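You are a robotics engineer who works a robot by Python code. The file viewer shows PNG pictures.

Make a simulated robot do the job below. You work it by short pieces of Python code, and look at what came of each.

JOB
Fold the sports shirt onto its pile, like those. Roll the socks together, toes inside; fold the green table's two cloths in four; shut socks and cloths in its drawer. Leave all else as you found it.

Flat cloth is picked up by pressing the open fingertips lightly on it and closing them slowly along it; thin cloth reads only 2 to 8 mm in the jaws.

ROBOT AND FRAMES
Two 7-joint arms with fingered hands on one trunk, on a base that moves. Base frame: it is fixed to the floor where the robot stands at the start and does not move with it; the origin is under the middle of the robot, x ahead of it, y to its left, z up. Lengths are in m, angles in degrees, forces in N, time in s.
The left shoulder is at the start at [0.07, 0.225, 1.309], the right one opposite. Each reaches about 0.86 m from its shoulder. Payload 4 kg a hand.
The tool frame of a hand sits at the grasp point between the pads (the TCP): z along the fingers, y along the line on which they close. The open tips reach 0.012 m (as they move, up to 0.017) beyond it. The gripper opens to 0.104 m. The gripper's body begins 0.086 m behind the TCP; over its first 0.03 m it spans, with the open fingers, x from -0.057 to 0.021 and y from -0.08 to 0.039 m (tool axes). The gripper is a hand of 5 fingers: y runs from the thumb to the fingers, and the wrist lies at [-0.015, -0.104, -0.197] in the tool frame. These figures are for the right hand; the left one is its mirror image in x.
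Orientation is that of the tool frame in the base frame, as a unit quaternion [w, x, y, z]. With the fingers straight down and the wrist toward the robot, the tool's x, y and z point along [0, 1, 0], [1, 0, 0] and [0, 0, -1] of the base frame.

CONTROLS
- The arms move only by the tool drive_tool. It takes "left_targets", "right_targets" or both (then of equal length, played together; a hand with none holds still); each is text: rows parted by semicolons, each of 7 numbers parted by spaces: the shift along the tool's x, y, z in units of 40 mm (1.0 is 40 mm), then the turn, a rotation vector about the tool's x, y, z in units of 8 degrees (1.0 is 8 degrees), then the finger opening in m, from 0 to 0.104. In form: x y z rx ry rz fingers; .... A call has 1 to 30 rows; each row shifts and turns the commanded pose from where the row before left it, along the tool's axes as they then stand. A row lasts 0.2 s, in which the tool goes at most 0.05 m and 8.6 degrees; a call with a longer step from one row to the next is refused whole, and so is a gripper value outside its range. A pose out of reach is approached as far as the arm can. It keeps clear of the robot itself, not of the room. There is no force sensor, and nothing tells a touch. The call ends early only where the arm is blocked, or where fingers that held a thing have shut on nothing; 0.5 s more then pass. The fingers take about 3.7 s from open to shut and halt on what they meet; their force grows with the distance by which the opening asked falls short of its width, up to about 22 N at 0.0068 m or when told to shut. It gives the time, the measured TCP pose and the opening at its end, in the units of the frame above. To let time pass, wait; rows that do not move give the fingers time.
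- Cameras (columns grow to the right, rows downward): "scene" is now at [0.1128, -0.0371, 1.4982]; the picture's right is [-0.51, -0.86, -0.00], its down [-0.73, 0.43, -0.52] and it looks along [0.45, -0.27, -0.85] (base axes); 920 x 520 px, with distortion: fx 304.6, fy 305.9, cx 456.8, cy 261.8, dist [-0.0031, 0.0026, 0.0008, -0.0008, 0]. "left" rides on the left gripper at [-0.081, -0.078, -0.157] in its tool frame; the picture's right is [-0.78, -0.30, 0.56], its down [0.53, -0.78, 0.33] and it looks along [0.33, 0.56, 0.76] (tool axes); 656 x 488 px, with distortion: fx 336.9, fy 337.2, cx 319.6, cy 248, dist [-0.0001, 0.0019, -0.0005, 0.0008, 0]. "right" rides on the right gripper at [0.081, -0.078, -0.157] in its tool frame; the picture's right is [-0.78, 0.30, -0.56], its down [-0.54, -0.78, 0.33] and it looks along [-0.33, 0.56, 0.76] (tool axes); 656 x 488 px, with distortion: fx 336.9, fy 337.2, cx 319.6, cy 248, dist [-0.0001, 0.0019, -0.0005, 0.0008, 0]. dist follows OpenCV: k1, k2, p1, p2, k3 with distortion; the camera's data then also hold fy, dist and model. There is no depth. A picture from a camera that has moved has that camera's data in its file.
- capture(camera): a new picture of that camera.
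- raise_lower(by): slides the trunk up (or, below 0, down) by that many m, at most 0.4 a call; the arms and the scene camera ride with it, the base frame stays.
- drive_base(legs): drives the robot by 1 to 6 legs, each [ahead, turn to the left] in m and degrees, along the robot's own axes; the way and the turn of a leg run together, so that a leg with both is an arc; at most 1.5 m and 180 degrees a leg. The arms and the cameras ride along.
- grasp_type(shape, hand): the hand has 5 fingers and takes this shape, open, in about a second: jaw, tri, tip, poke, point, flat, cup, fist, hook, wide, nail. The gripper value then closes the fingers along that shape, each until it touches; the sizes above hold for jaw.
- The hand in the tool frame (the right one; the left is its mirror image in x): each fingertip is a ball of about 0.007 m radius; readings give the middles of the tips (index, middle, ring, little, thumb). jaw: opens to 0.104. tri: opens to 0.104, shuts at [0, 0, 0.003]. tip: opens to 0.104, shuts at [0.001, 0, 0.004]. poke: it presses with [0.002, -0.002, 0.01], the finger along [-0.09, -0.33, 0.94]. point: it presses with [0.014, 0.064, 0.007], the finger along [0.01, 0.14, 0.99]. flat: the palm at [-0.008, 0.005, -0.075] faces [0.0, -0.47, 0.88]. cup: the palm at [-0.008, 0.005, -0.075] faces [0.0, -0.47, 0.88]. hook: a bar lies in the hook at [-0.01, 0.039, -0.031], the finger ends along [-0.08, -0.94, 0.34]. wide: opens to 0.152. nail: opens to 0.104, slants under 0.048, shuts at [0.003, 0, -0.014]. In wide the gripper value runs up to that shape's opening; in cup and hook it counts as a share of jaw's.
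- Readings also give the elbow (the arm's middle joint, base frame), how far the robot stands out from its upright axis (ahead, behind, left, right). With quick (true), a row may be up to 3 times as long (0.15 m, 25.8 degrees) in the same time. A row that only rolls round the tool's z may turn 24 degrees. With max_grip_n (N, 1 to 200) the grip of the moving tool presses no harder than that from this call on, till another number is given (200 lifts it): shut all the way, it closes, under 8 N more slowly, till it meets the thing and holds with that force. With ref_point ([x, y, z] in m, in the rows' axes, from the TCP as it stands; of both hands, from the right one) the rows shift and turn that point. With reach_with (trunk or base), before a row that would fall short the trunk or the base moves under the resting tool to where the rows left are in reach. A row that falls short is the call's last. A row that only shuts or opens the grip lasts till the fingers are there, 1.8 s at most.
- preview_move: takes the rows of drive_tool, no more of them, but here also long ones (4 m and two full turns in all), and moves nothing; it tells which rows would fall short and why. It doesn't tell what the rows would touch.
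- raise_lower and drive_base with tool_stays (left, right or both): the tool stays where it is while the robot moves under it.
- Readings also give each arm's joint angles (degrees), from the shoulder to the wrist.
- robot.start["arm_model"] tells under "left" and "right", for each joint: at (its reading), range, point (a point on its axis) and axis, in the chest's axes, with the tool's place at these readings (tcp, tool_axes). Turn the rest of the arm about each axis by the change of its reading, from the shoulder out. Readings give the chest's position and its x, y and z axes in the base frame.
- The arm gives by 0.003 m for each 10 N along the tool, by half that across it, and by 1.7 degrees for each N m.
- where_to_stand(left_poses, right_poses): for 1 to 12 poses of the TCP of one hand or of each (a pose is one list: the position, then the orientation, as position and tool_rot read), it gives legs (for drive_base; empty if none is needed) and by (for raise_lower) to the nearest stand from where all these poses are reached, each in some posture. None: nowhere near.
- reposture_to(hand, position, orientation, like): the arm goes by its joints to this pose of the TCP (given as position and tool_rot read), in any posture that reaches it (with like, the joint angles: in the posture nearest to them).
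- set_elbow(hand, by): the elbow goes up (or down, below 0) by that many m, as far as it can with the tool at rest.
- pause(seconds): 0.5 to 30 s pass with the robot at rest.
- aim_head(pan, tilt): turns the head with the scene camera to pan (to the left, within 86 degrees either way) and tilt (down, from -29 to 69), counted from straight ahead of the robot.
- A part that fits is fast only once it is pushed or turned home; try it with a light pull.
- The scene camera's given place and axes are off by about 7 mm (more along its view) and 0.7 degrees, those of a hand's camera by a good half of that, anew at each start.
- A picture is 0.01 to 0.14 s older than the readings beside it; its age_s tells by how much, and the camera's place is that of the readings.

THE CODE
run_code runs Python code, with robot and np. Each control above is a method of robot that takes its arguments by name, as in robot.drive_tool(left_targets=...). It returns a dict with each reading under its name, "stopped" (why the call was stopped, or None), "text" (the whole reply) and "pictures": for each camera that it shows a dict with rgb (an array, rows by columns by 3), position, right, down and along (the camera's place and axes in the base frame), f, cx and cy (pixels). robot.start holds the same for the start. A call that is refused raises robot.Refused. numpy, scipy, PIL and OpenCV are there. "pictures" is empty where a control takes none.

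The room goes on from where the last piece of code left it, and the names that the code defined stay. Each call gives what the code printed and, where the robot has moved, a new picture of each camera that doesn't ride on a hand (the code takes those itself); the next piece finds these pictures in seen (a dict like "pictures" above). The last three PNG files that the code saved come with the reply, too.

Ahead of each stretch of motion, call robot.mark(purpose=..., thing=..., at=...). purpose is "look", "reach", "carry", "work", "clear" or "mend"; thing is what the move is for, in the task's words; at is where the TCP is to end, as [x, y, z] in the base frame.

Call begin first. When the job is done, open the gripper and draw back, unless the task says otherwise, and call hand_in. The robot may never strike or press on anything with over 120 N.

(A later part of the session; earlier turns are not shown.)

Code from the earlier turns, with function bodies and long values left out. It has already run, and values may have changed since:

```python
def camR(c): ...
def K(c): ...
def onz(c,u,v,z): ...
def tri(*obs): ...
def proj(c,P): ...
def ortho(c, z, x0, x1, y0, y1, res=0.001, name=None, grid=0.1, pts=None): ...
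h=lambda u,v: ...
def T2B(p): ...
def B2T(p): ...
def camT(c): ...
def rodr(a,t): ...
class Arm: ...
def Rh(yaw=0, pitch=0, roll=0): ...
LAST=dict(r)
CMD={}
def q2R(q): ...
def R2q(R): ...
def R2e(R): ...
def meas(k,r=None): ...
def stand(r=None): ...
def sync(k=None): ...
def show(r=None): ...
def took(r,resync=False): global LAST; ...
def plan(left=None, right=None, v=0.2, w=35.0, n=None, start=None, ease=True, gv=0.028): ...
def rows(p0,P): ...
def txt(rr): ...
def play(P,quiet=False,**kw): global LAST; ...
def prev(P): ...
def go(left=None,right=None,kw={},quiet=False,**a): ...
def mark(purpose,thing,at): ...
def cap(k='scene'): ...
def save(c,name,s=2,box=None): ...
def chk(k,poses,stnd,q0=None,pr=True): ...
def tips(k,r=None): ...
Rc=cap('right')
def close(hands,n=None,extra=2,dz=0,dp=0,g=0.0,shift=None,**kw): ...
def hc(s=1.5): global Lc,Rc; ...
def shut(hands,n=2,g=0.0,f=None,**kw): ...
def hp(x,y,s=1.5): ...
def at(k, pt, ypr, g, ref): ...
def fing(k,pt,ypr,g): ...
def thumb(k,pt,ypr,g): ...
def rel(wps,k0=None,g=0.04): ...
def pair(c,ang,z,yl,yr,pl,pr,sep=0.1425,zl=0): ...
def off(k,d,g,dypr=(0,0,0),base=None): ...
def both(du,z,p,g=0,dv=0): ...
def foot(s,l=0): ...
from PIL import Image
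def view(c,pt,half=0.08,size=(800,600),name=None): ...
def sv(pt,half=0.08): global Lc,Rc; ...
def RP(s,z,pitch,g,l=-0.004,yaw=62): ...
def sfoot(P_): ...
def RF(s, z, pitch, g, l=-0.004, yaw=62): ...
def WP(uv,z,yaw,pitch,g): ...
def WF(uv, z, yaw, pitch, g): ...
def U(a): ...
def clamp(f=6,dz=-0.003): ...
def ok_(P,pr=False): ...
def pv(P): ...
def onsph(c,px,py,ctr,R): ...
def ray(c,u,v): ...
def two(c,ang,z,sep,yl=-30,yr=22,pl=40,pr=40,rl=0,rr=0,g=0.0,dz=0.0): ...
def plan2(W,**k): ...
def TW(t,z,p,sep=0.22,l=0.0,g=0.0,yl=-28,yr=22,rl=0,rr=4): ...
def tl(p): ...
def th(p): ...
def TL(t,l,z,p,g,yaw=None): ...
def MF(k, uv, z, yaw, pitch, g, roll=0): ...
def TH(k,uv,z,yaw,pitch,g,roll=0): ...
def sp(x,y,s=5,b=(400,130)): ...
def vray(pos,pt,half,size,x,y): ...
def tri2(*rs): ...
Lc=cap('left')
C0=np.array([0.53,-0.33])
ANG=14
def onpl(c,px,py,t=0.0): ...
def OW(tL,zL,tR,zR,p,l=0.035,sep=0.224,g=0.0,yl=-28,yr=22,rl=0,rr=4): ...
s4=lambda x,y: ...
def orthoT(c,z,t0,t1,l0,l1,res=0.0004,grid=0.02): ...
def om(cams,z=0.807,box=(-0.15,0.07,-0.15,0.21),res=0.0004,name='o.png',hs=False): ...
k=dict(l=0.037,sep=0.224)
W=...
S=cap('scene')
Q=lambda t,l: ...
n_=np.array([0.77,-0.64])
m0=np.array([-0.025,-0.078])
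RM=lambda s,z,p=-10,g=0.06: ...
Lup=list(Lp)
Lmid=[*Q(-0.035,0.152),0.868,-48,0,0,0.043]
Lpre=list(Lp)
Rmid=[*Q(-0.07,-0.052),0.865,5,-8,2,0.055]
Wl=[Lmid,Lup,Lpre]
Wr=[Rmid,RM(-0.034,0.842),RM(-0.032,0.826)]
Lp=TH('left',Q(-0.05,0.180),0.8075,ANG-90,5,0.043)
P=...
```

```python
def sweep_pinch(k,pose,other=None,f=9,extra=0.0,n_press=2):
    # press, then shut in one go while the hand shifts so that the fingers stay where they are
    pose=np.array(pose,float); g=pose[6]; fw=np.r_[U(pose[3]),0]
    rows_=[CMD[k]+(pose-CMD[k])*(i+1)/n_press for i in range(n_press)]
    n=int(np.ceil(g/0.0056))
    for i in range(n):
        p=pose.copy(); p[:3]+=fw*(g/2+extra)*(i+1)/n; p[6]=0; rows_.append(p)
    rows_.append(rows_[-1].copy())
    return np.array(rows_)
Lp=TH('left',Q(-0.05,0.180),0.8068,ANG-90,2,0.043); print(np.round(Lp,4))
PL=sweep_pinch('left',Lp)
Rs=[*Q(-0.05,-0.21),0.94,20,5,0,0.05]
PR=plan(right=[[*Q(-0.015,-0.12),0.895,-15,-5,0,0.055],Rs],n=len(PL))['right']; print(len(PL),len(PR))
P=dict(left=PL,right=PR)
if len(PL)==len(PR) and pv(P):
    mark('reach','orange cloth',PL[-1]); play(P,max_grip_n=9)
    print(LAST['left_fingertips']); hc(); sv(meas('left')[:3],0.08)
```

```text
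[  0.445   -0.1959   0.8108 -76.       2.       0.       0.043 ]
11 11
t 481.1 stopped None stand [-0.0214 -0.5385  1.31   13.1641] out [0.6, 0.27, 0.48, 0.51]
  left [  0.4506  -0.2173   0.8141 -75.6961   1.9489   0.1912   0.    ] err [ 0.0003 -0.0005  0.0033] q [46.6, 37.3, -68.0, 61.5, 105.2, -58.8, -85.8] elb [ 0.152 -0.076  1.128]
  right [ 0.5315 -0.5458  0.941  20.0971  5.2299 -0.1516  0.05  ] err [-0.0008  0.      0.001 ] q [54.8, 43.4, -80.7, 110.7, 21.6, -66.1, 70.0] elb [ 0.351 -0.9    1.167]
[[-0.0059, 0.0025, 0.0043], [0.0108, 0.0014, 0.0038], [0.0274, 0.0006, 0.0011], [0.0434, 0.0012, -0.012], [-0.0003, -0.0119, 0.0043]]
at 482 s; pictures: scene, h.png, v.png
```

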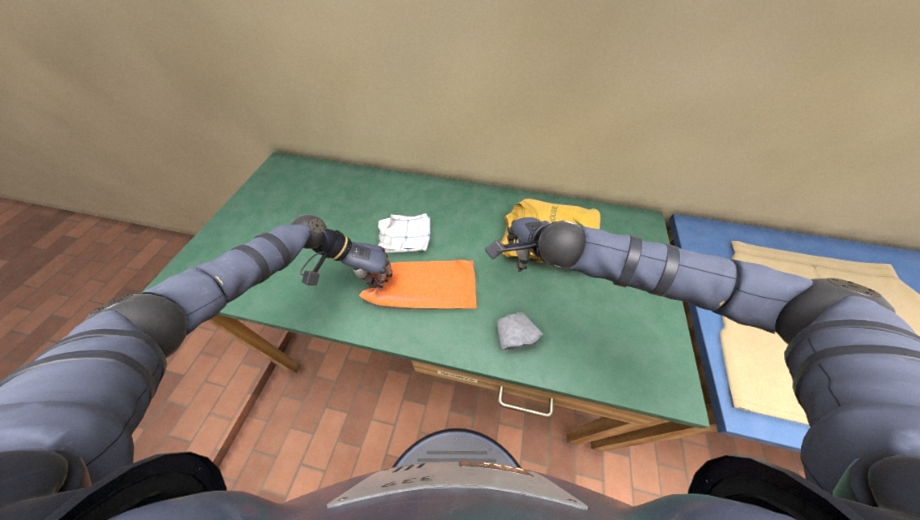

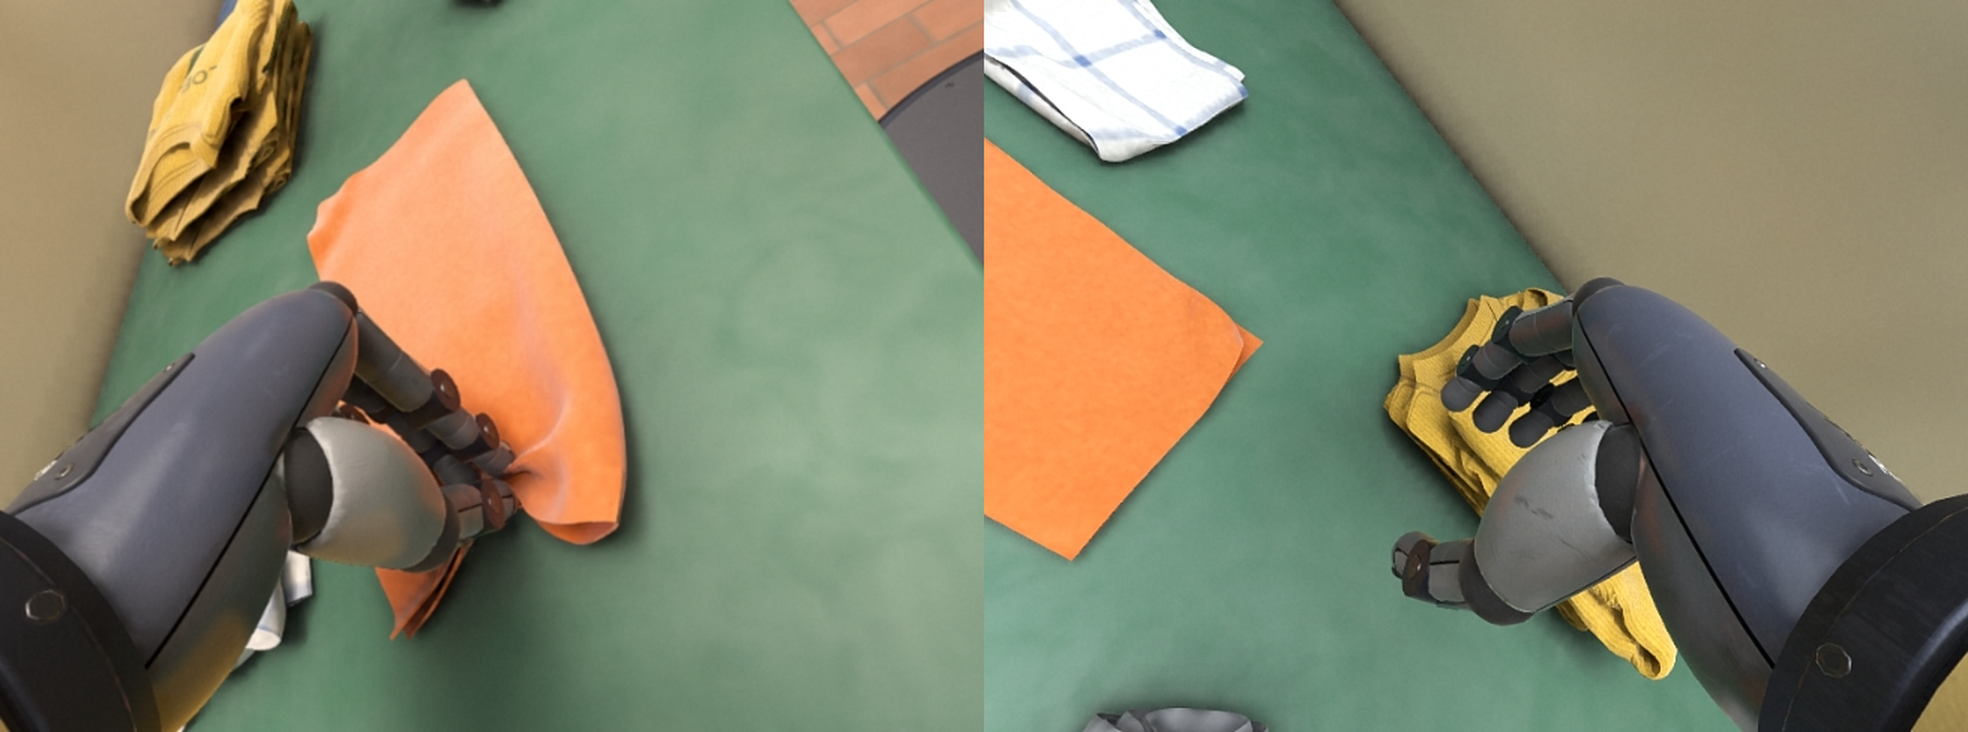

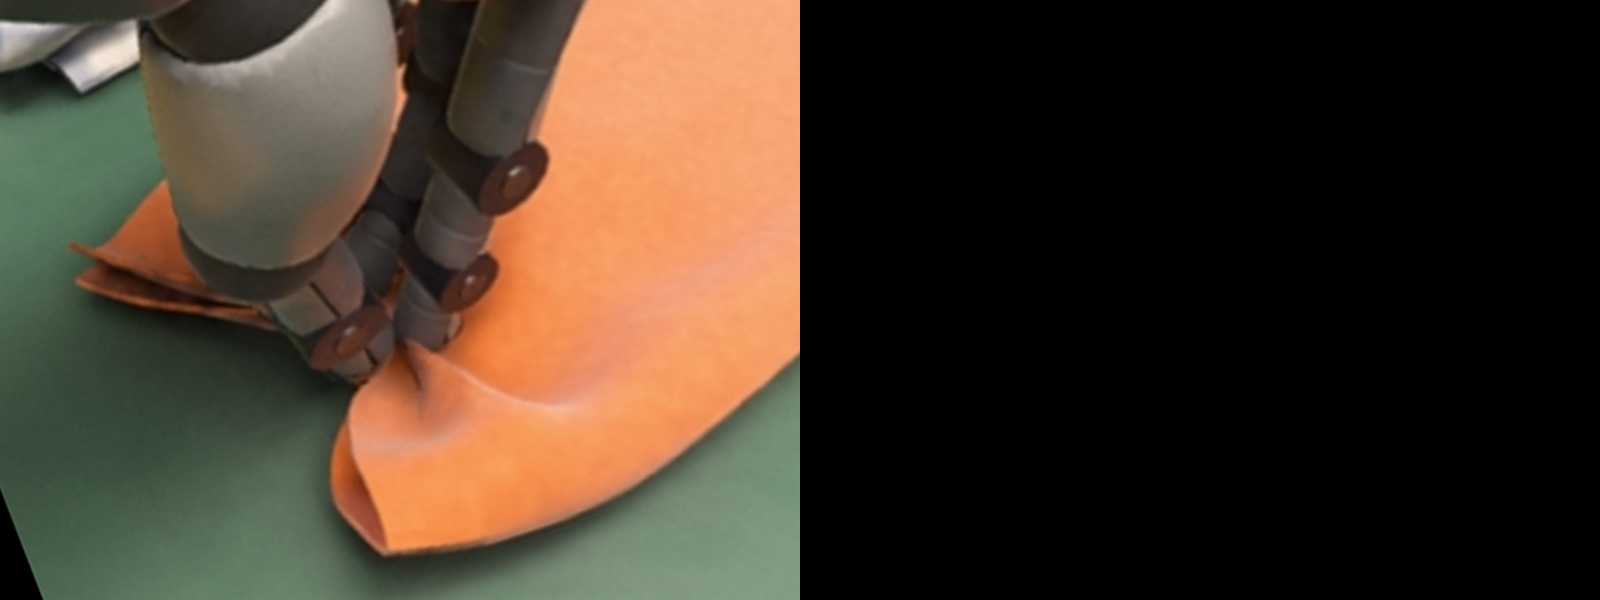

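```python
W=[TL(-0.05,0.116,0.845,4,0),TL(-0.05,0.085,0.882,6,0),TL(-0.05,0.04,0.900,4,0)]
P=plan(left=W,v=0.10)
mark('work','orange cloth',TL(-0.05,-0.06,0.826,0,0)); play(P)
print(LAST['left_fingertips']); hc(); S=cap('scene'); save(S,'s.png',5,box=(320,200,560,380)); sv(meas('left')[:3]+[0,0,-0.03],0.13)
```

```text
t 483.8 stopped None stand [-0.0206 -0.5381  1.3099 13.1641] out [0.6, 0.27, 0.48, 0.5]
  left [  0.4717  -0.3041   0.9009 -76.0284   4.1723   0.0845   0.    ] err [-0.0001 -0.0009  0.0009] q [53.2, 36.8, -70.0, 77.6, 99.8, -57.8, -65.2] elb [ 0.173 -0.074  1.15 ]
  right [ 0.5322 -0.5457  0.9406 19.9971  5.1259 -0.1994  0.05  ] err [-0.      0.0001  0.0006] q [54.8, 43.4, -80.7, 110.6, 21.7, -66.2, 70.0] elb [ 0.351 -0.9    1.167]
[[-0.0073, 0.002, 0.0044], [0.0109, 0.0014, 0.0047], [0.0274, 0.0006, 0.0011], [0.0434, 0.0012, -0.012], [0.0006, -0.0113, 0.0034]]
at 484 s; pictures: scene, h.png, s.png, v.png
```

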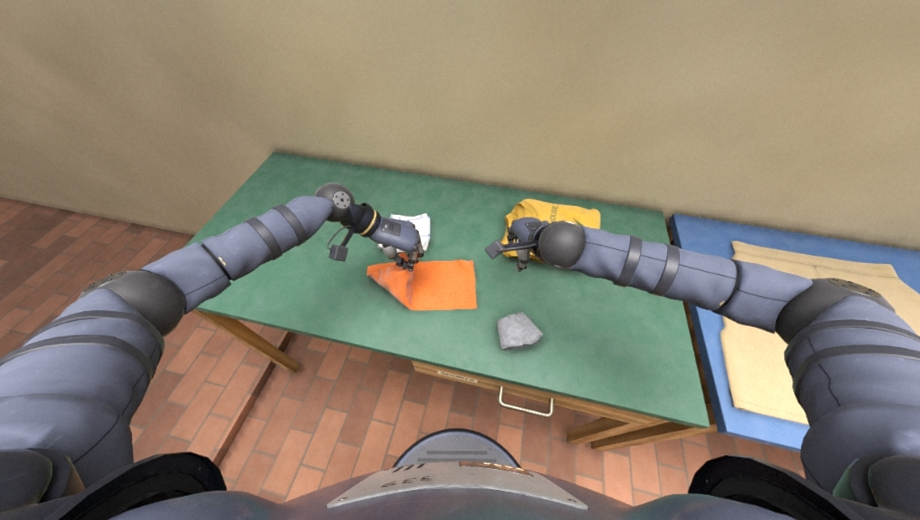

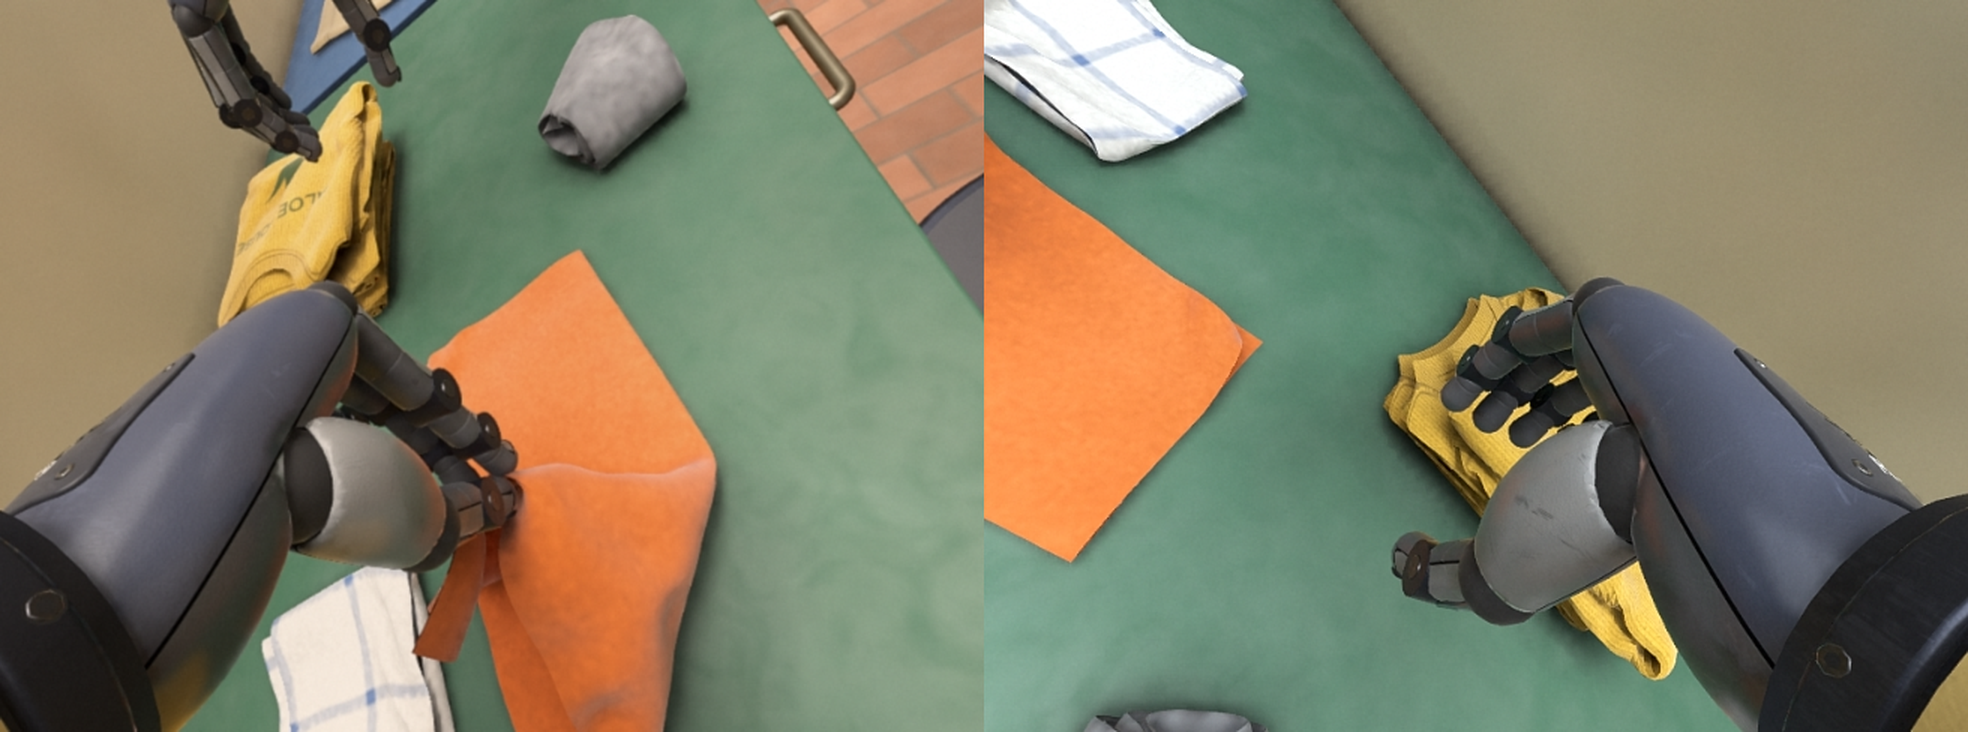

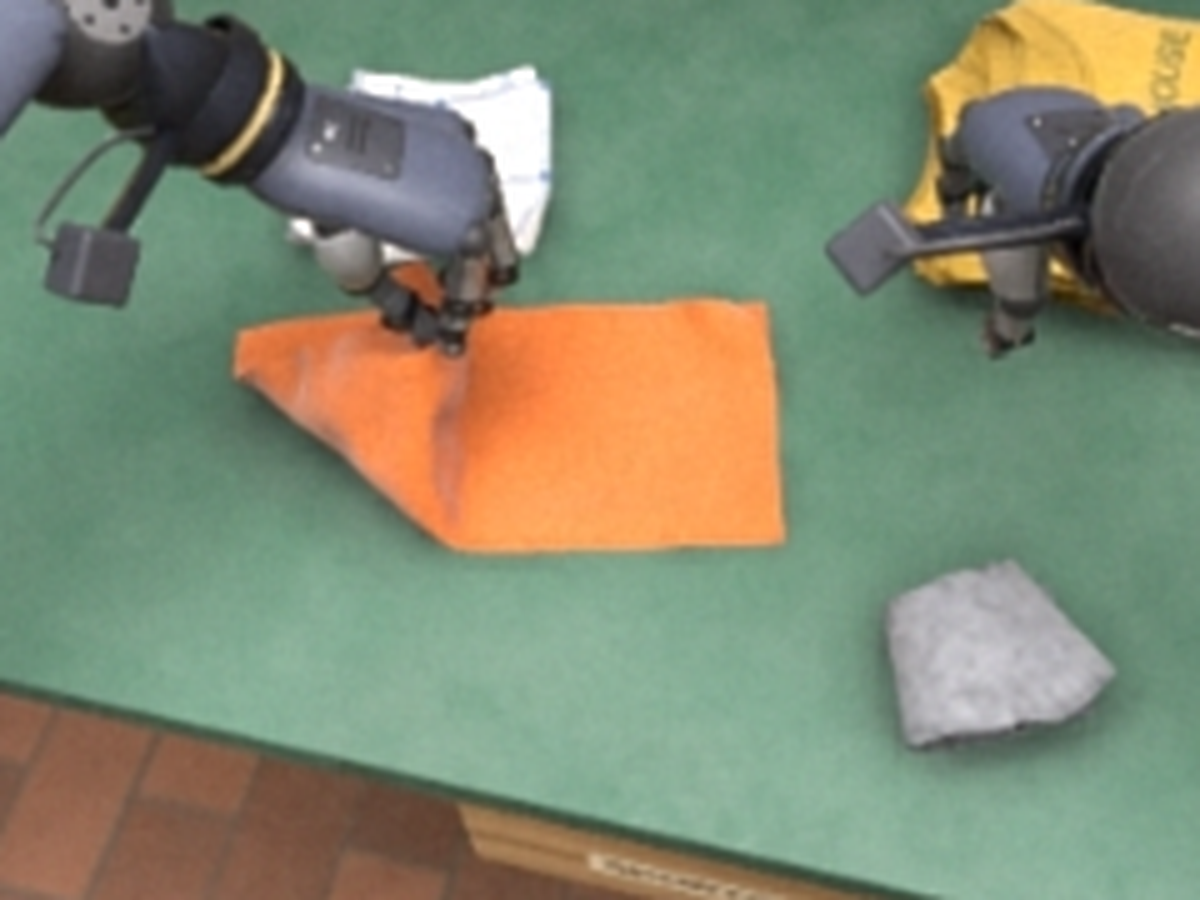

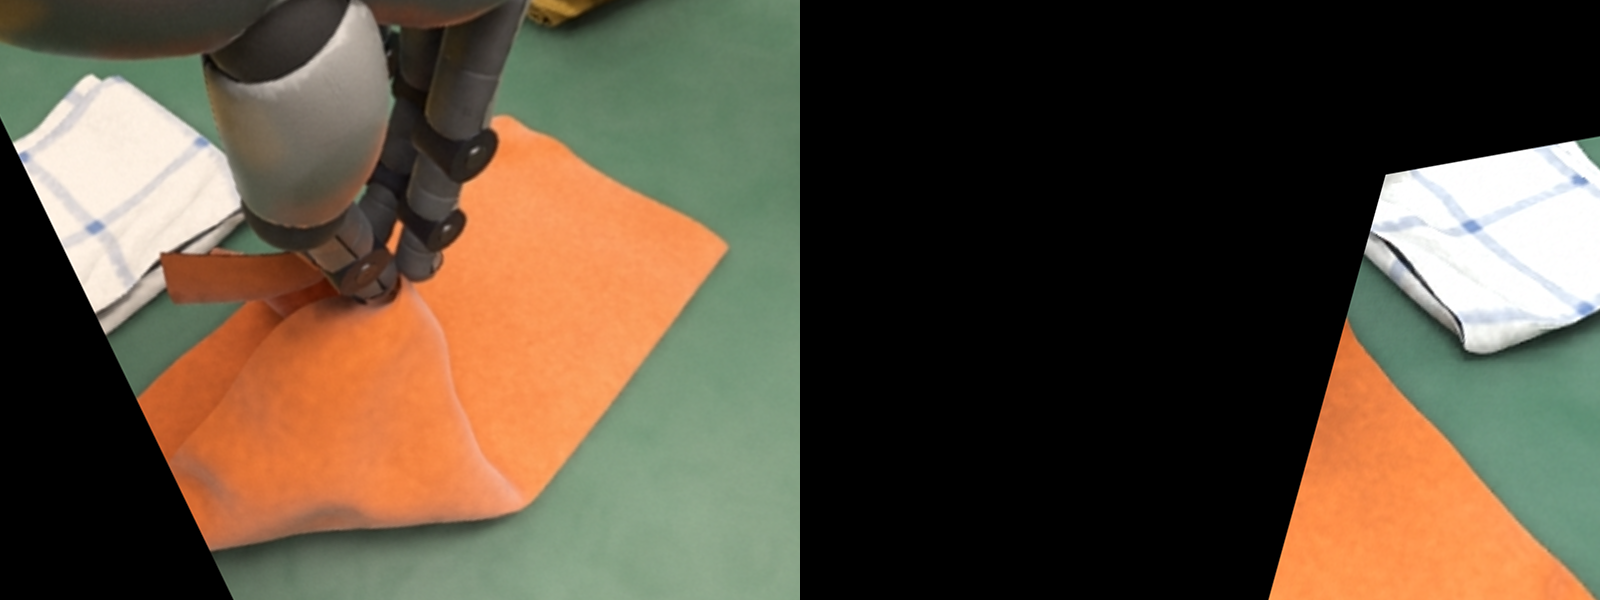

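```python
W=[TL(-0.05,0.088,0.880,5,0),TL(-0.051,0.120,0.845,4,0),TL(-0.052,0.127,0.8165,2,0)]
mark('mend','orange cloth',W[-1]); play(plan(left=W,v=0.10),quiet=True)
hc(); a=view(Lc,meas('left')[:3],0.11,(900,700))
W=[TL(-0.052,0.146,0.8160,2,0.036),TL(-0.05,0.165,0.85,12,0.04)]
Rw=[[*Q(-0.11,-0.10),0.92,30,10,0,0.04],[*Q(-0.15,0.0),0.89,40,12,0,0.034]]
P=plan(left=W,right=Rw,v=0.10,gv=0.028)
if pv(P):
    play(P)
    hc(); S=cap('scene'); save(S,'s.png',5,box=(320,200,560,380)); b=view(Lc,np.r_[Q(-0.05,0.14),0.81],0.11,(900,700)); Image.fromarray(np.hstack([a,b])).save('v.png')
```

```text
t 489.6 stopped None stand [-0.0207 -0.5381  1.3091 13.1641] out [0.59, 0.27, 0.51, 0.37]
  left [  0.4412  -0.1823   0.8506 -75.8894  12.1446   0.1053   0.0402] err [-0.0003 -0.0003  0.0006] q [44.2, 41.9, -59.8, 59.2, 116.1, -67.2, -96.4] elb [ 0.13  -0.058  1.132]
  right [ 0.3843 -0.3657  0.8901 40.173  11.8276 -0.201   0.0349] err [-0.0001  0.0006  0.0001] q [46.3, 18.6, -91.9, 107.2, -0.5, -68.8, 73.3] elb [ 0.343 -0.773  1.088]
at 490 s; pictures: scene, h.png, s.png, v.png
```

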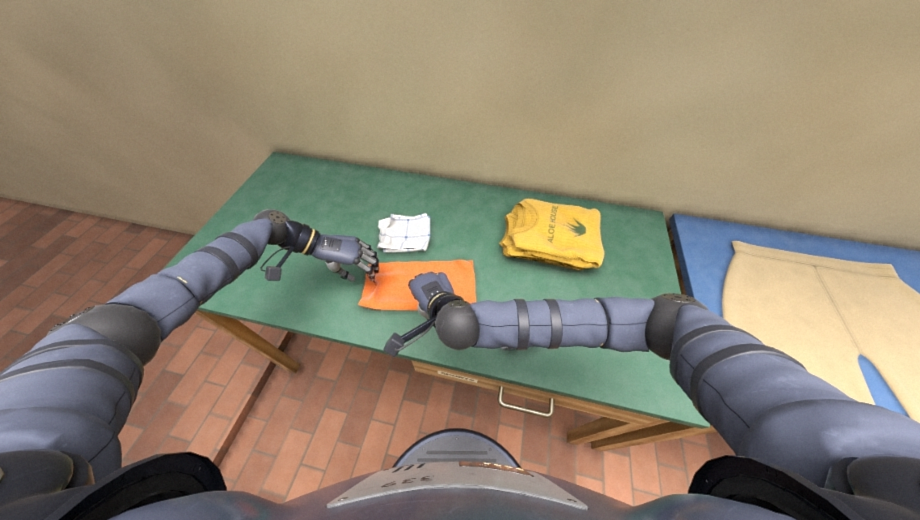

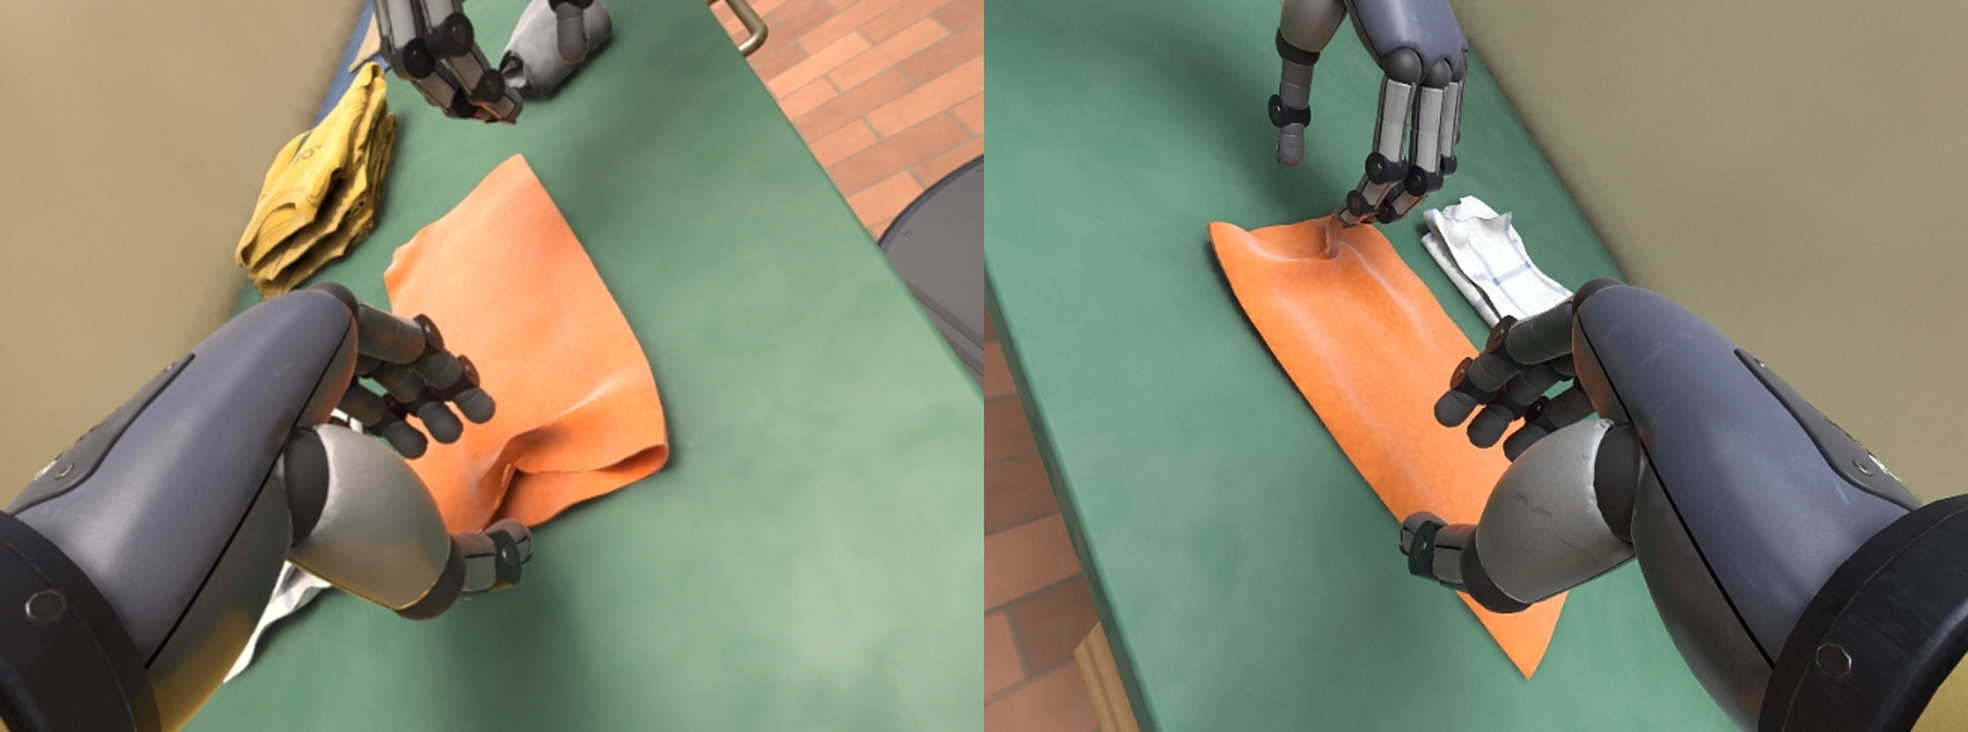

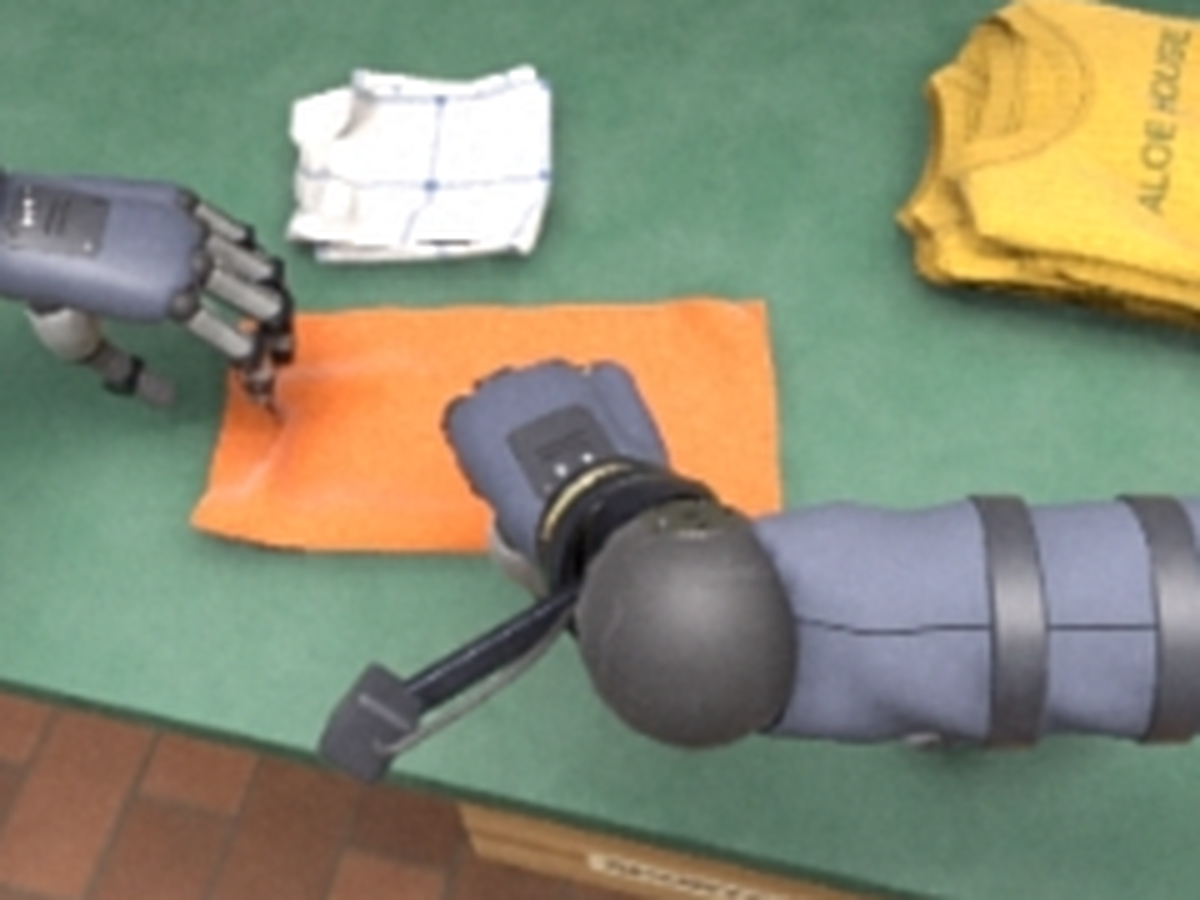

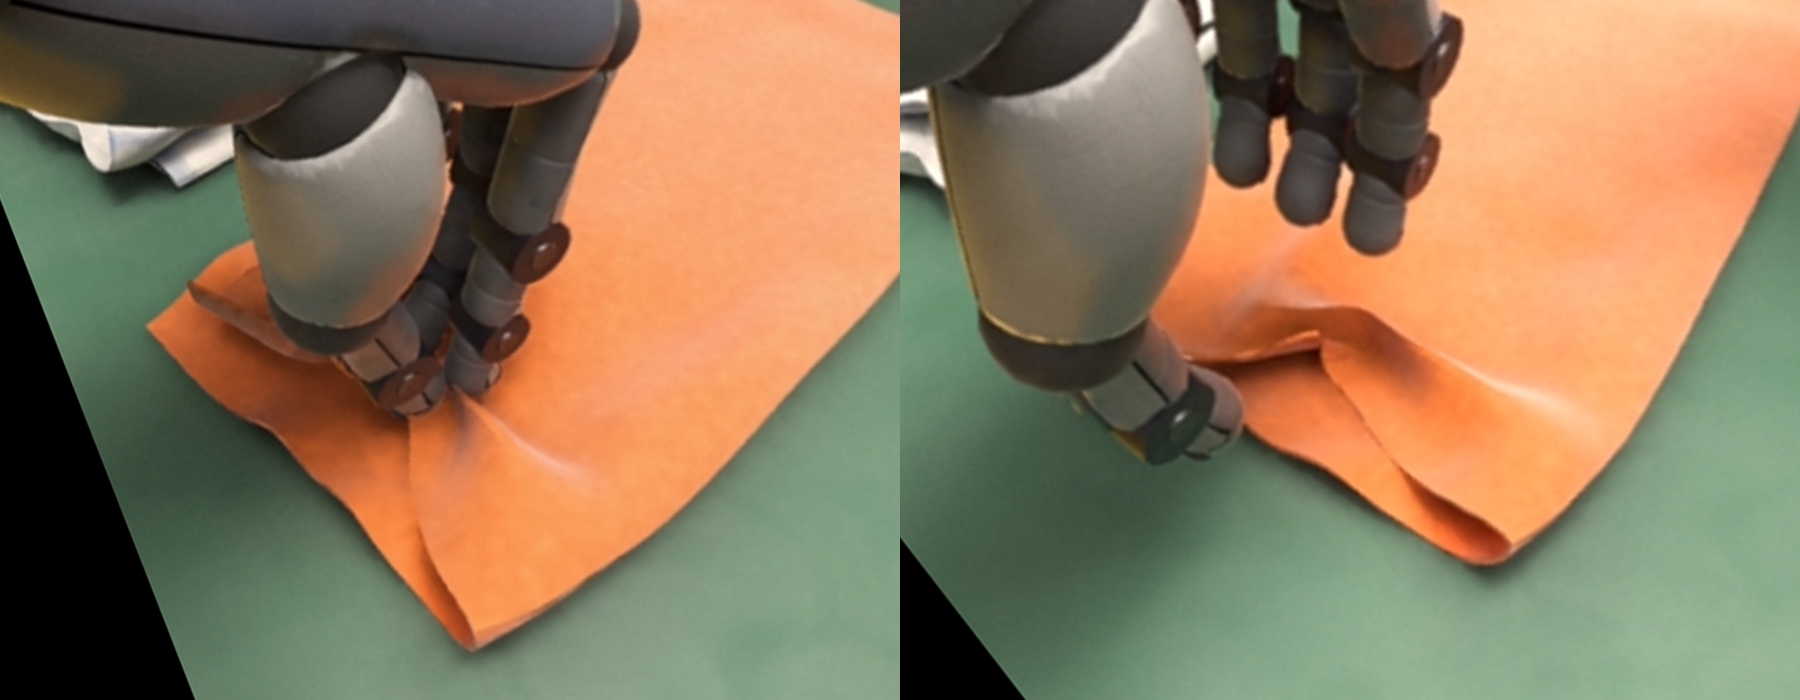

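```python
om([Lc,Rc],res=0.00035)
def T3(*obs):
    p,e=tri(*obs); return np.r_[tl(p),round(p[2],4)],e
print('corner',T3(hp(668,447),hp(1210,223)))
print('ridge',T3(hp(520,434),hp(1335,258)))
Image.fromarray(np.hstack([view(Lc,np.r_[Q(-0.09,0.12),0.81],0.08,(900,700)),view(Rc,np.r_[Q(-0.09,0.12),0.81],0.08,(900,700))])).save('v.png')
```

```text
corner (array([-0.1094,  0.1733,  0.8132]), [0.0015, 0.0015])
ridge (array([-0.0528,  0.1324,  0.8157]), [0.0003, 0.0003])
at 490 s; pictures: o.png, v.png
```

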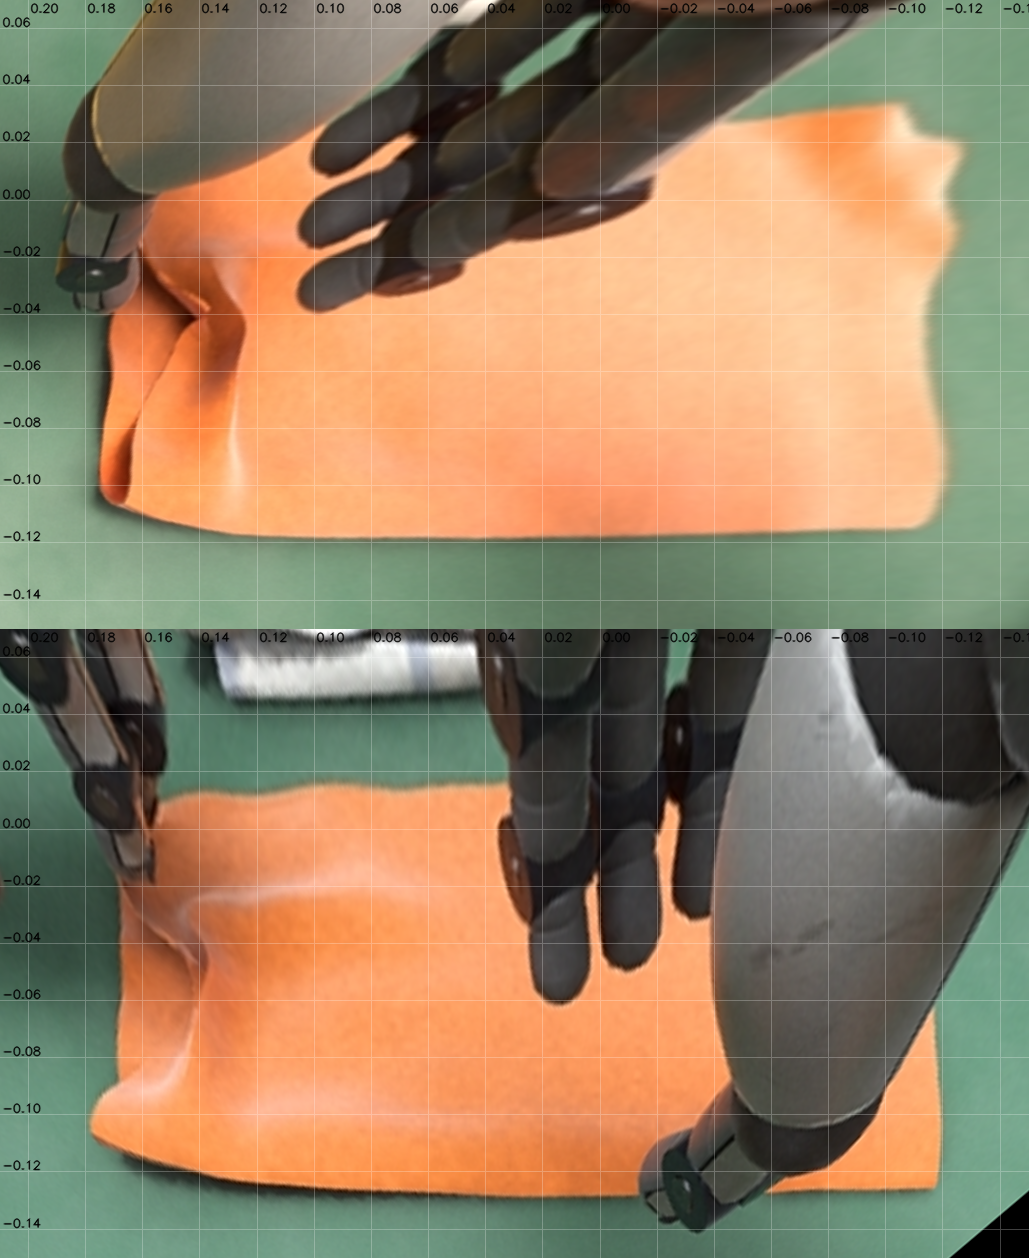

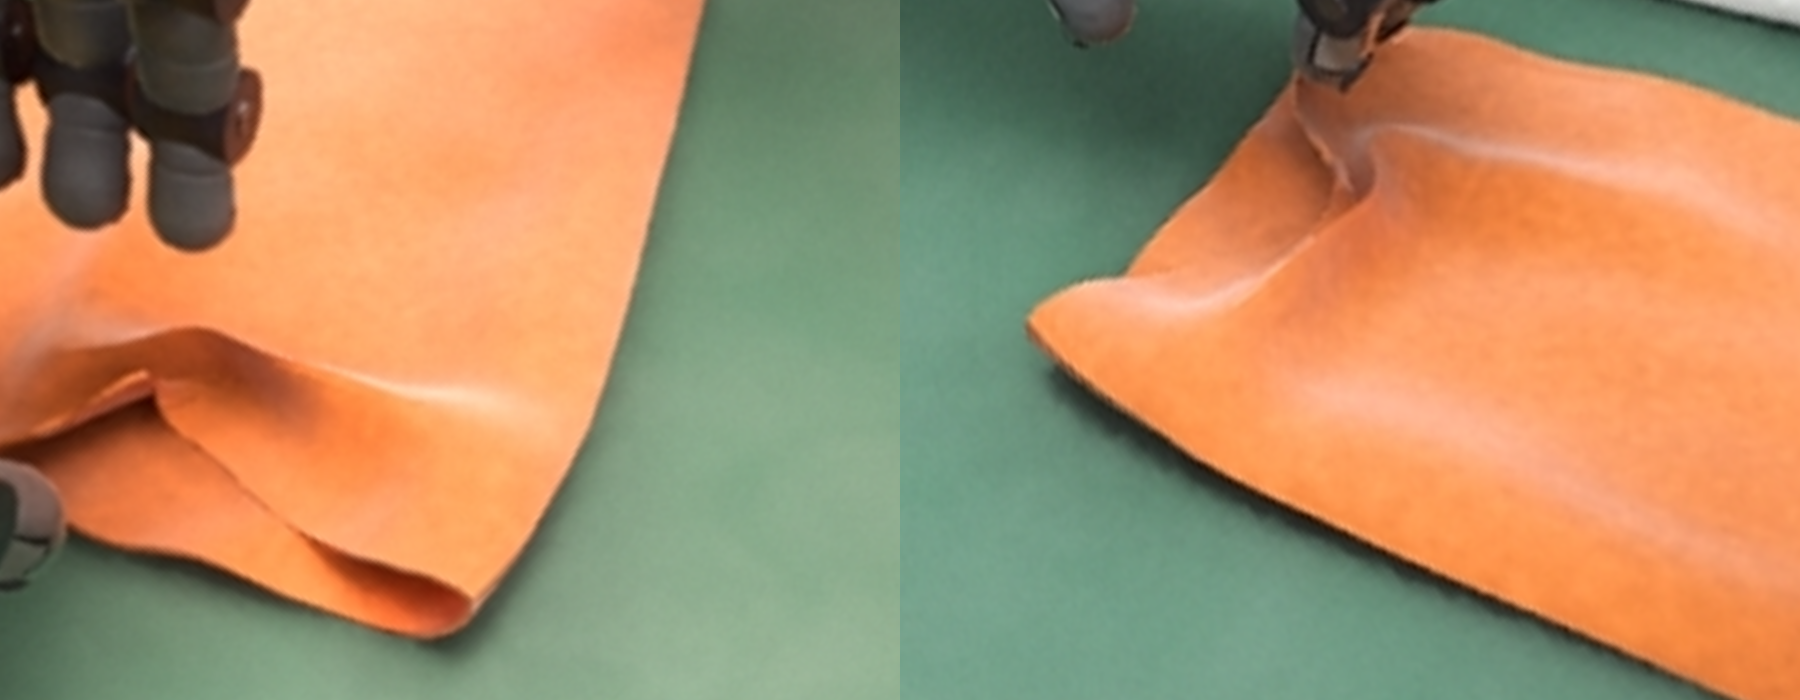

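```python
RP=lambda t,l,z,p,g,yaw=34:[*Q(t,l),z,yaw,p,0,g]
W=[RP(-0.135,0.085,0.86,18,0.03,37),RP(-0.119,0.128,0.832,22,0.03),RP(-0.116,0.130,0.8207,22,0.03)]
chk('right',W+[RP(-0.10,0.135,0.85,30,0)],stand())
P=plan(right=W,v=0.11)
if pv(P):
    mark('reach','orange cloth',RP(-0.10,0.135,0.815,22,0)); play(P,quiet=True)
    hc(); a=view(Rc,np.r_[Q(-0.10,0.135),0.815],0.06,(800,700)); b=view(Lc,np.r_[Q(-0.10,0.135),0.815],0.06,(800,700)); Image.fromarray(np.hstack([b,a])).save('v.png')
    print([np.r_[tl(p),p[2].round(4)] for p in tips('right')])
```

```text
right [ 0.3784 -0.2802  0.86   37.     18.      0.    ] err 0.000 0.0 d 0.486 [ 31.   3. -81.  89. -18. -64.  69.] elb [ 0.27 -0.7   1.03]
right [ 0.3836 -0.2346  0.832  34.     22.      0.    ] err 0.000 0.0 d 0.541 [ 27.  -7. -78.  72. -31. -57.  74.] elb [ 0.23 -0.65  1.02]
right [ 0.386  -0.2319  0.8207 34.     22.      0.    ] err 0.000 0.0 d 0.551 [ 26.  -8. -77.  69. -33. -55.  75.] elb [ 0.23 -0.64  1.02]
right [ 0.4003 -0.2232  0.85   34.     30.      0.    ] err 0.000 0.0 d 0.547 [ 26.  -8. -77.  70. -42. -53.  80.] elb [ 0.23 -0.65  1.02]
[array([-0.0973,  0.144 ,  0.8256]), array([-0.0911,  0.1278,  0.8252]), array([-0.0866,  0.1126,  0.8297]), array([-0.0835,  0.0965,  0.8413]), array([-0.1341,  0.1235,  0.8097])]
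at 492 s; pictures: scene, h.png, v.png
```

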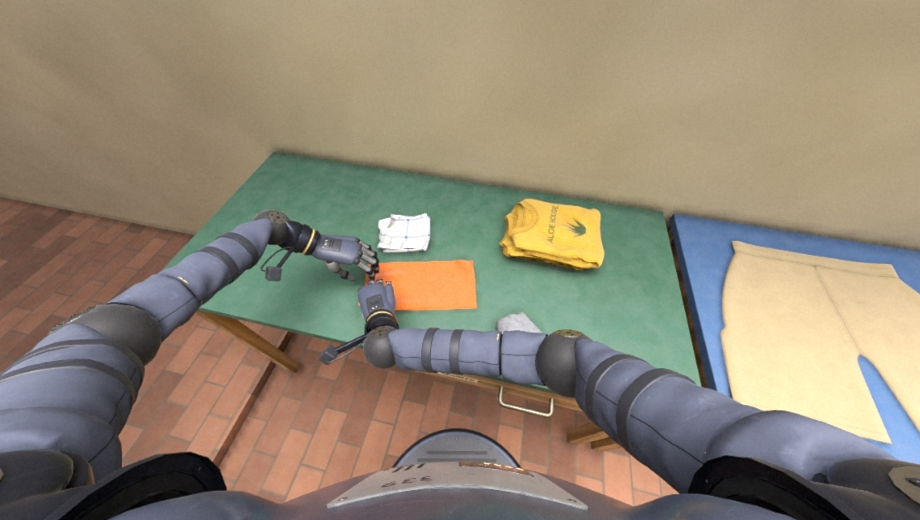

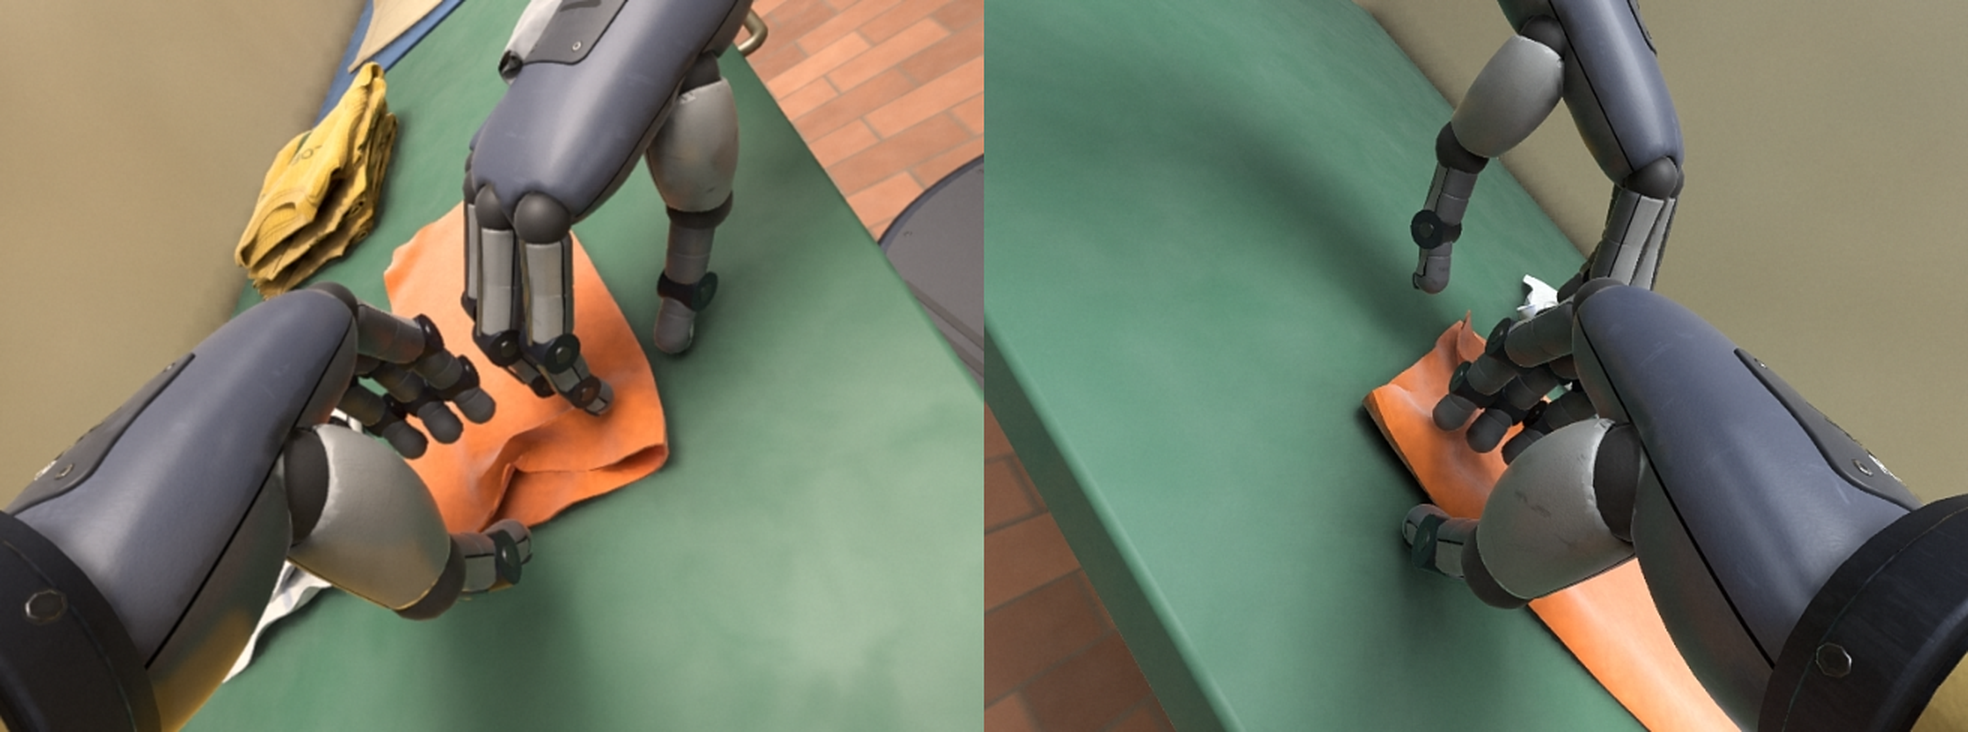

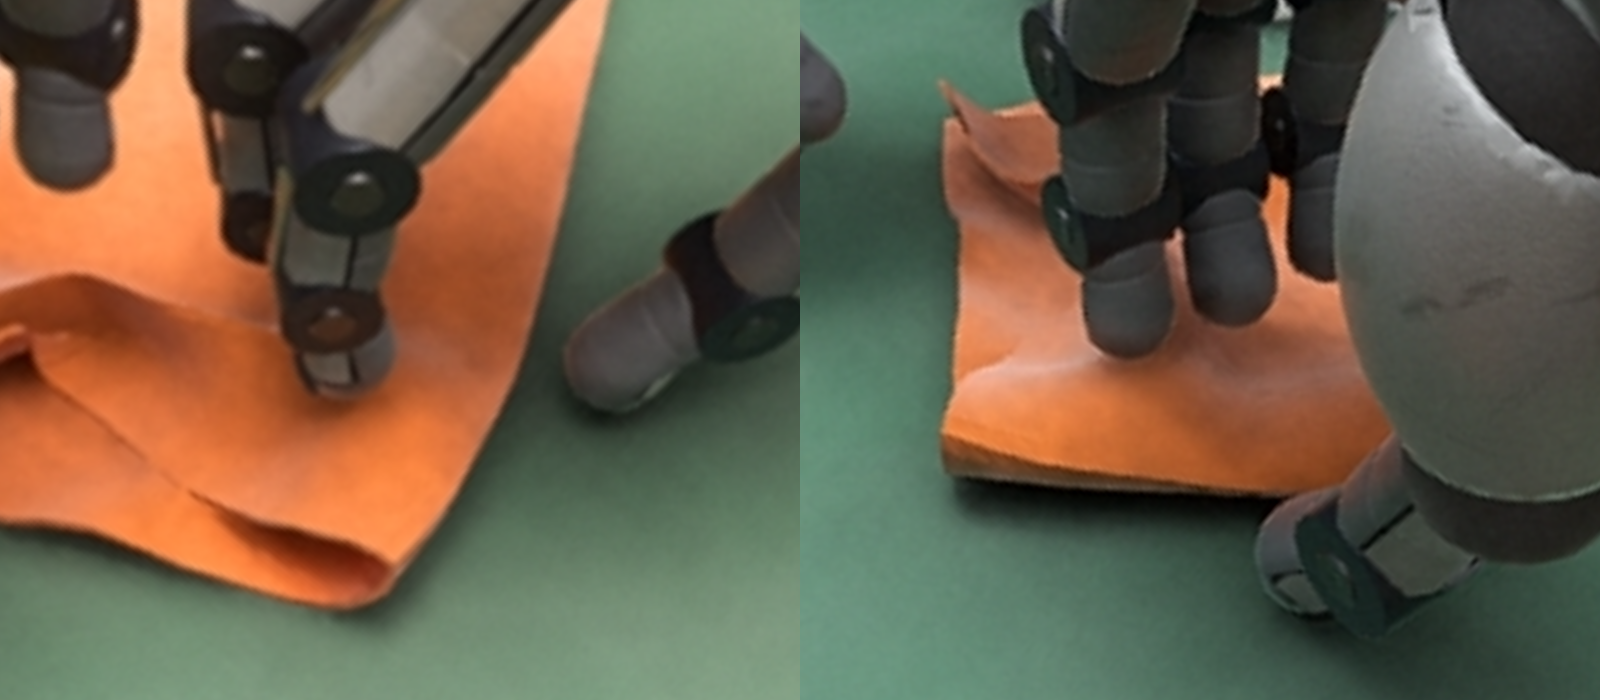

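```python
rows_=[RP(-0.112,0.136,0.8195,20,0.03),RP(-0.108,0.139,0.8185,18,0.03)]
for s in np.linspace(0.2,1,5): rows_.append(RP(-0.108+0.009*s,0.139+0.003*s,0.8185-0.004*s,18,0))
rows_+= [rows_[-1]]
play(dict(right=np.array(rows_)),max_grip_n=7.5); print(LAST['right_fingertips'])
hc(); a=view(Rc,np.r_[Q(-0.09,0.135),0.815],0.07,(800,700)); b=view(Lc,np.r_[Q(-0.09,0.135),0.815],0.07,(800,700)); Image.fromarray(np.hstack([b,a])).save('v.png')
```

```text
t 493.9 stopped None stand [-0.0213 -0.5383  1.3094 13.1641] out [0.59, 0.27, 0.51, 0.31]
  left [  0.4408  -0.1824   0.8504 -75.8894  12.1446   0.1053   0.0403] err [-0.0008 -0.0004  0.0004] q [44.2, 41.8, -59.8, 59.0, 116.0, -67.3, -96.5] elb [ 0.131 -0.059  1.132]
  right [ 0.4002 -0.2159  0.8169 33.8594 17.9339  0.2492  0.    ] err [0.0006 0.0003 0.0024] q [38.0, -10.8, -89.0, 61.9, -17.4, -56.1, 82.3] elb [ 0.272 -0.617  1.057]
[[0.0068, 0.0034, 0.0055], [-0.0112, 0.0028, 0.0043], [-0.0269, 0.0005, 0.0014], [-0.0424, 0.0026, -0.0117], [0.0001, -0.0108, 0.003]]
at 494 s; pictures: scene, h.png, v.png
```

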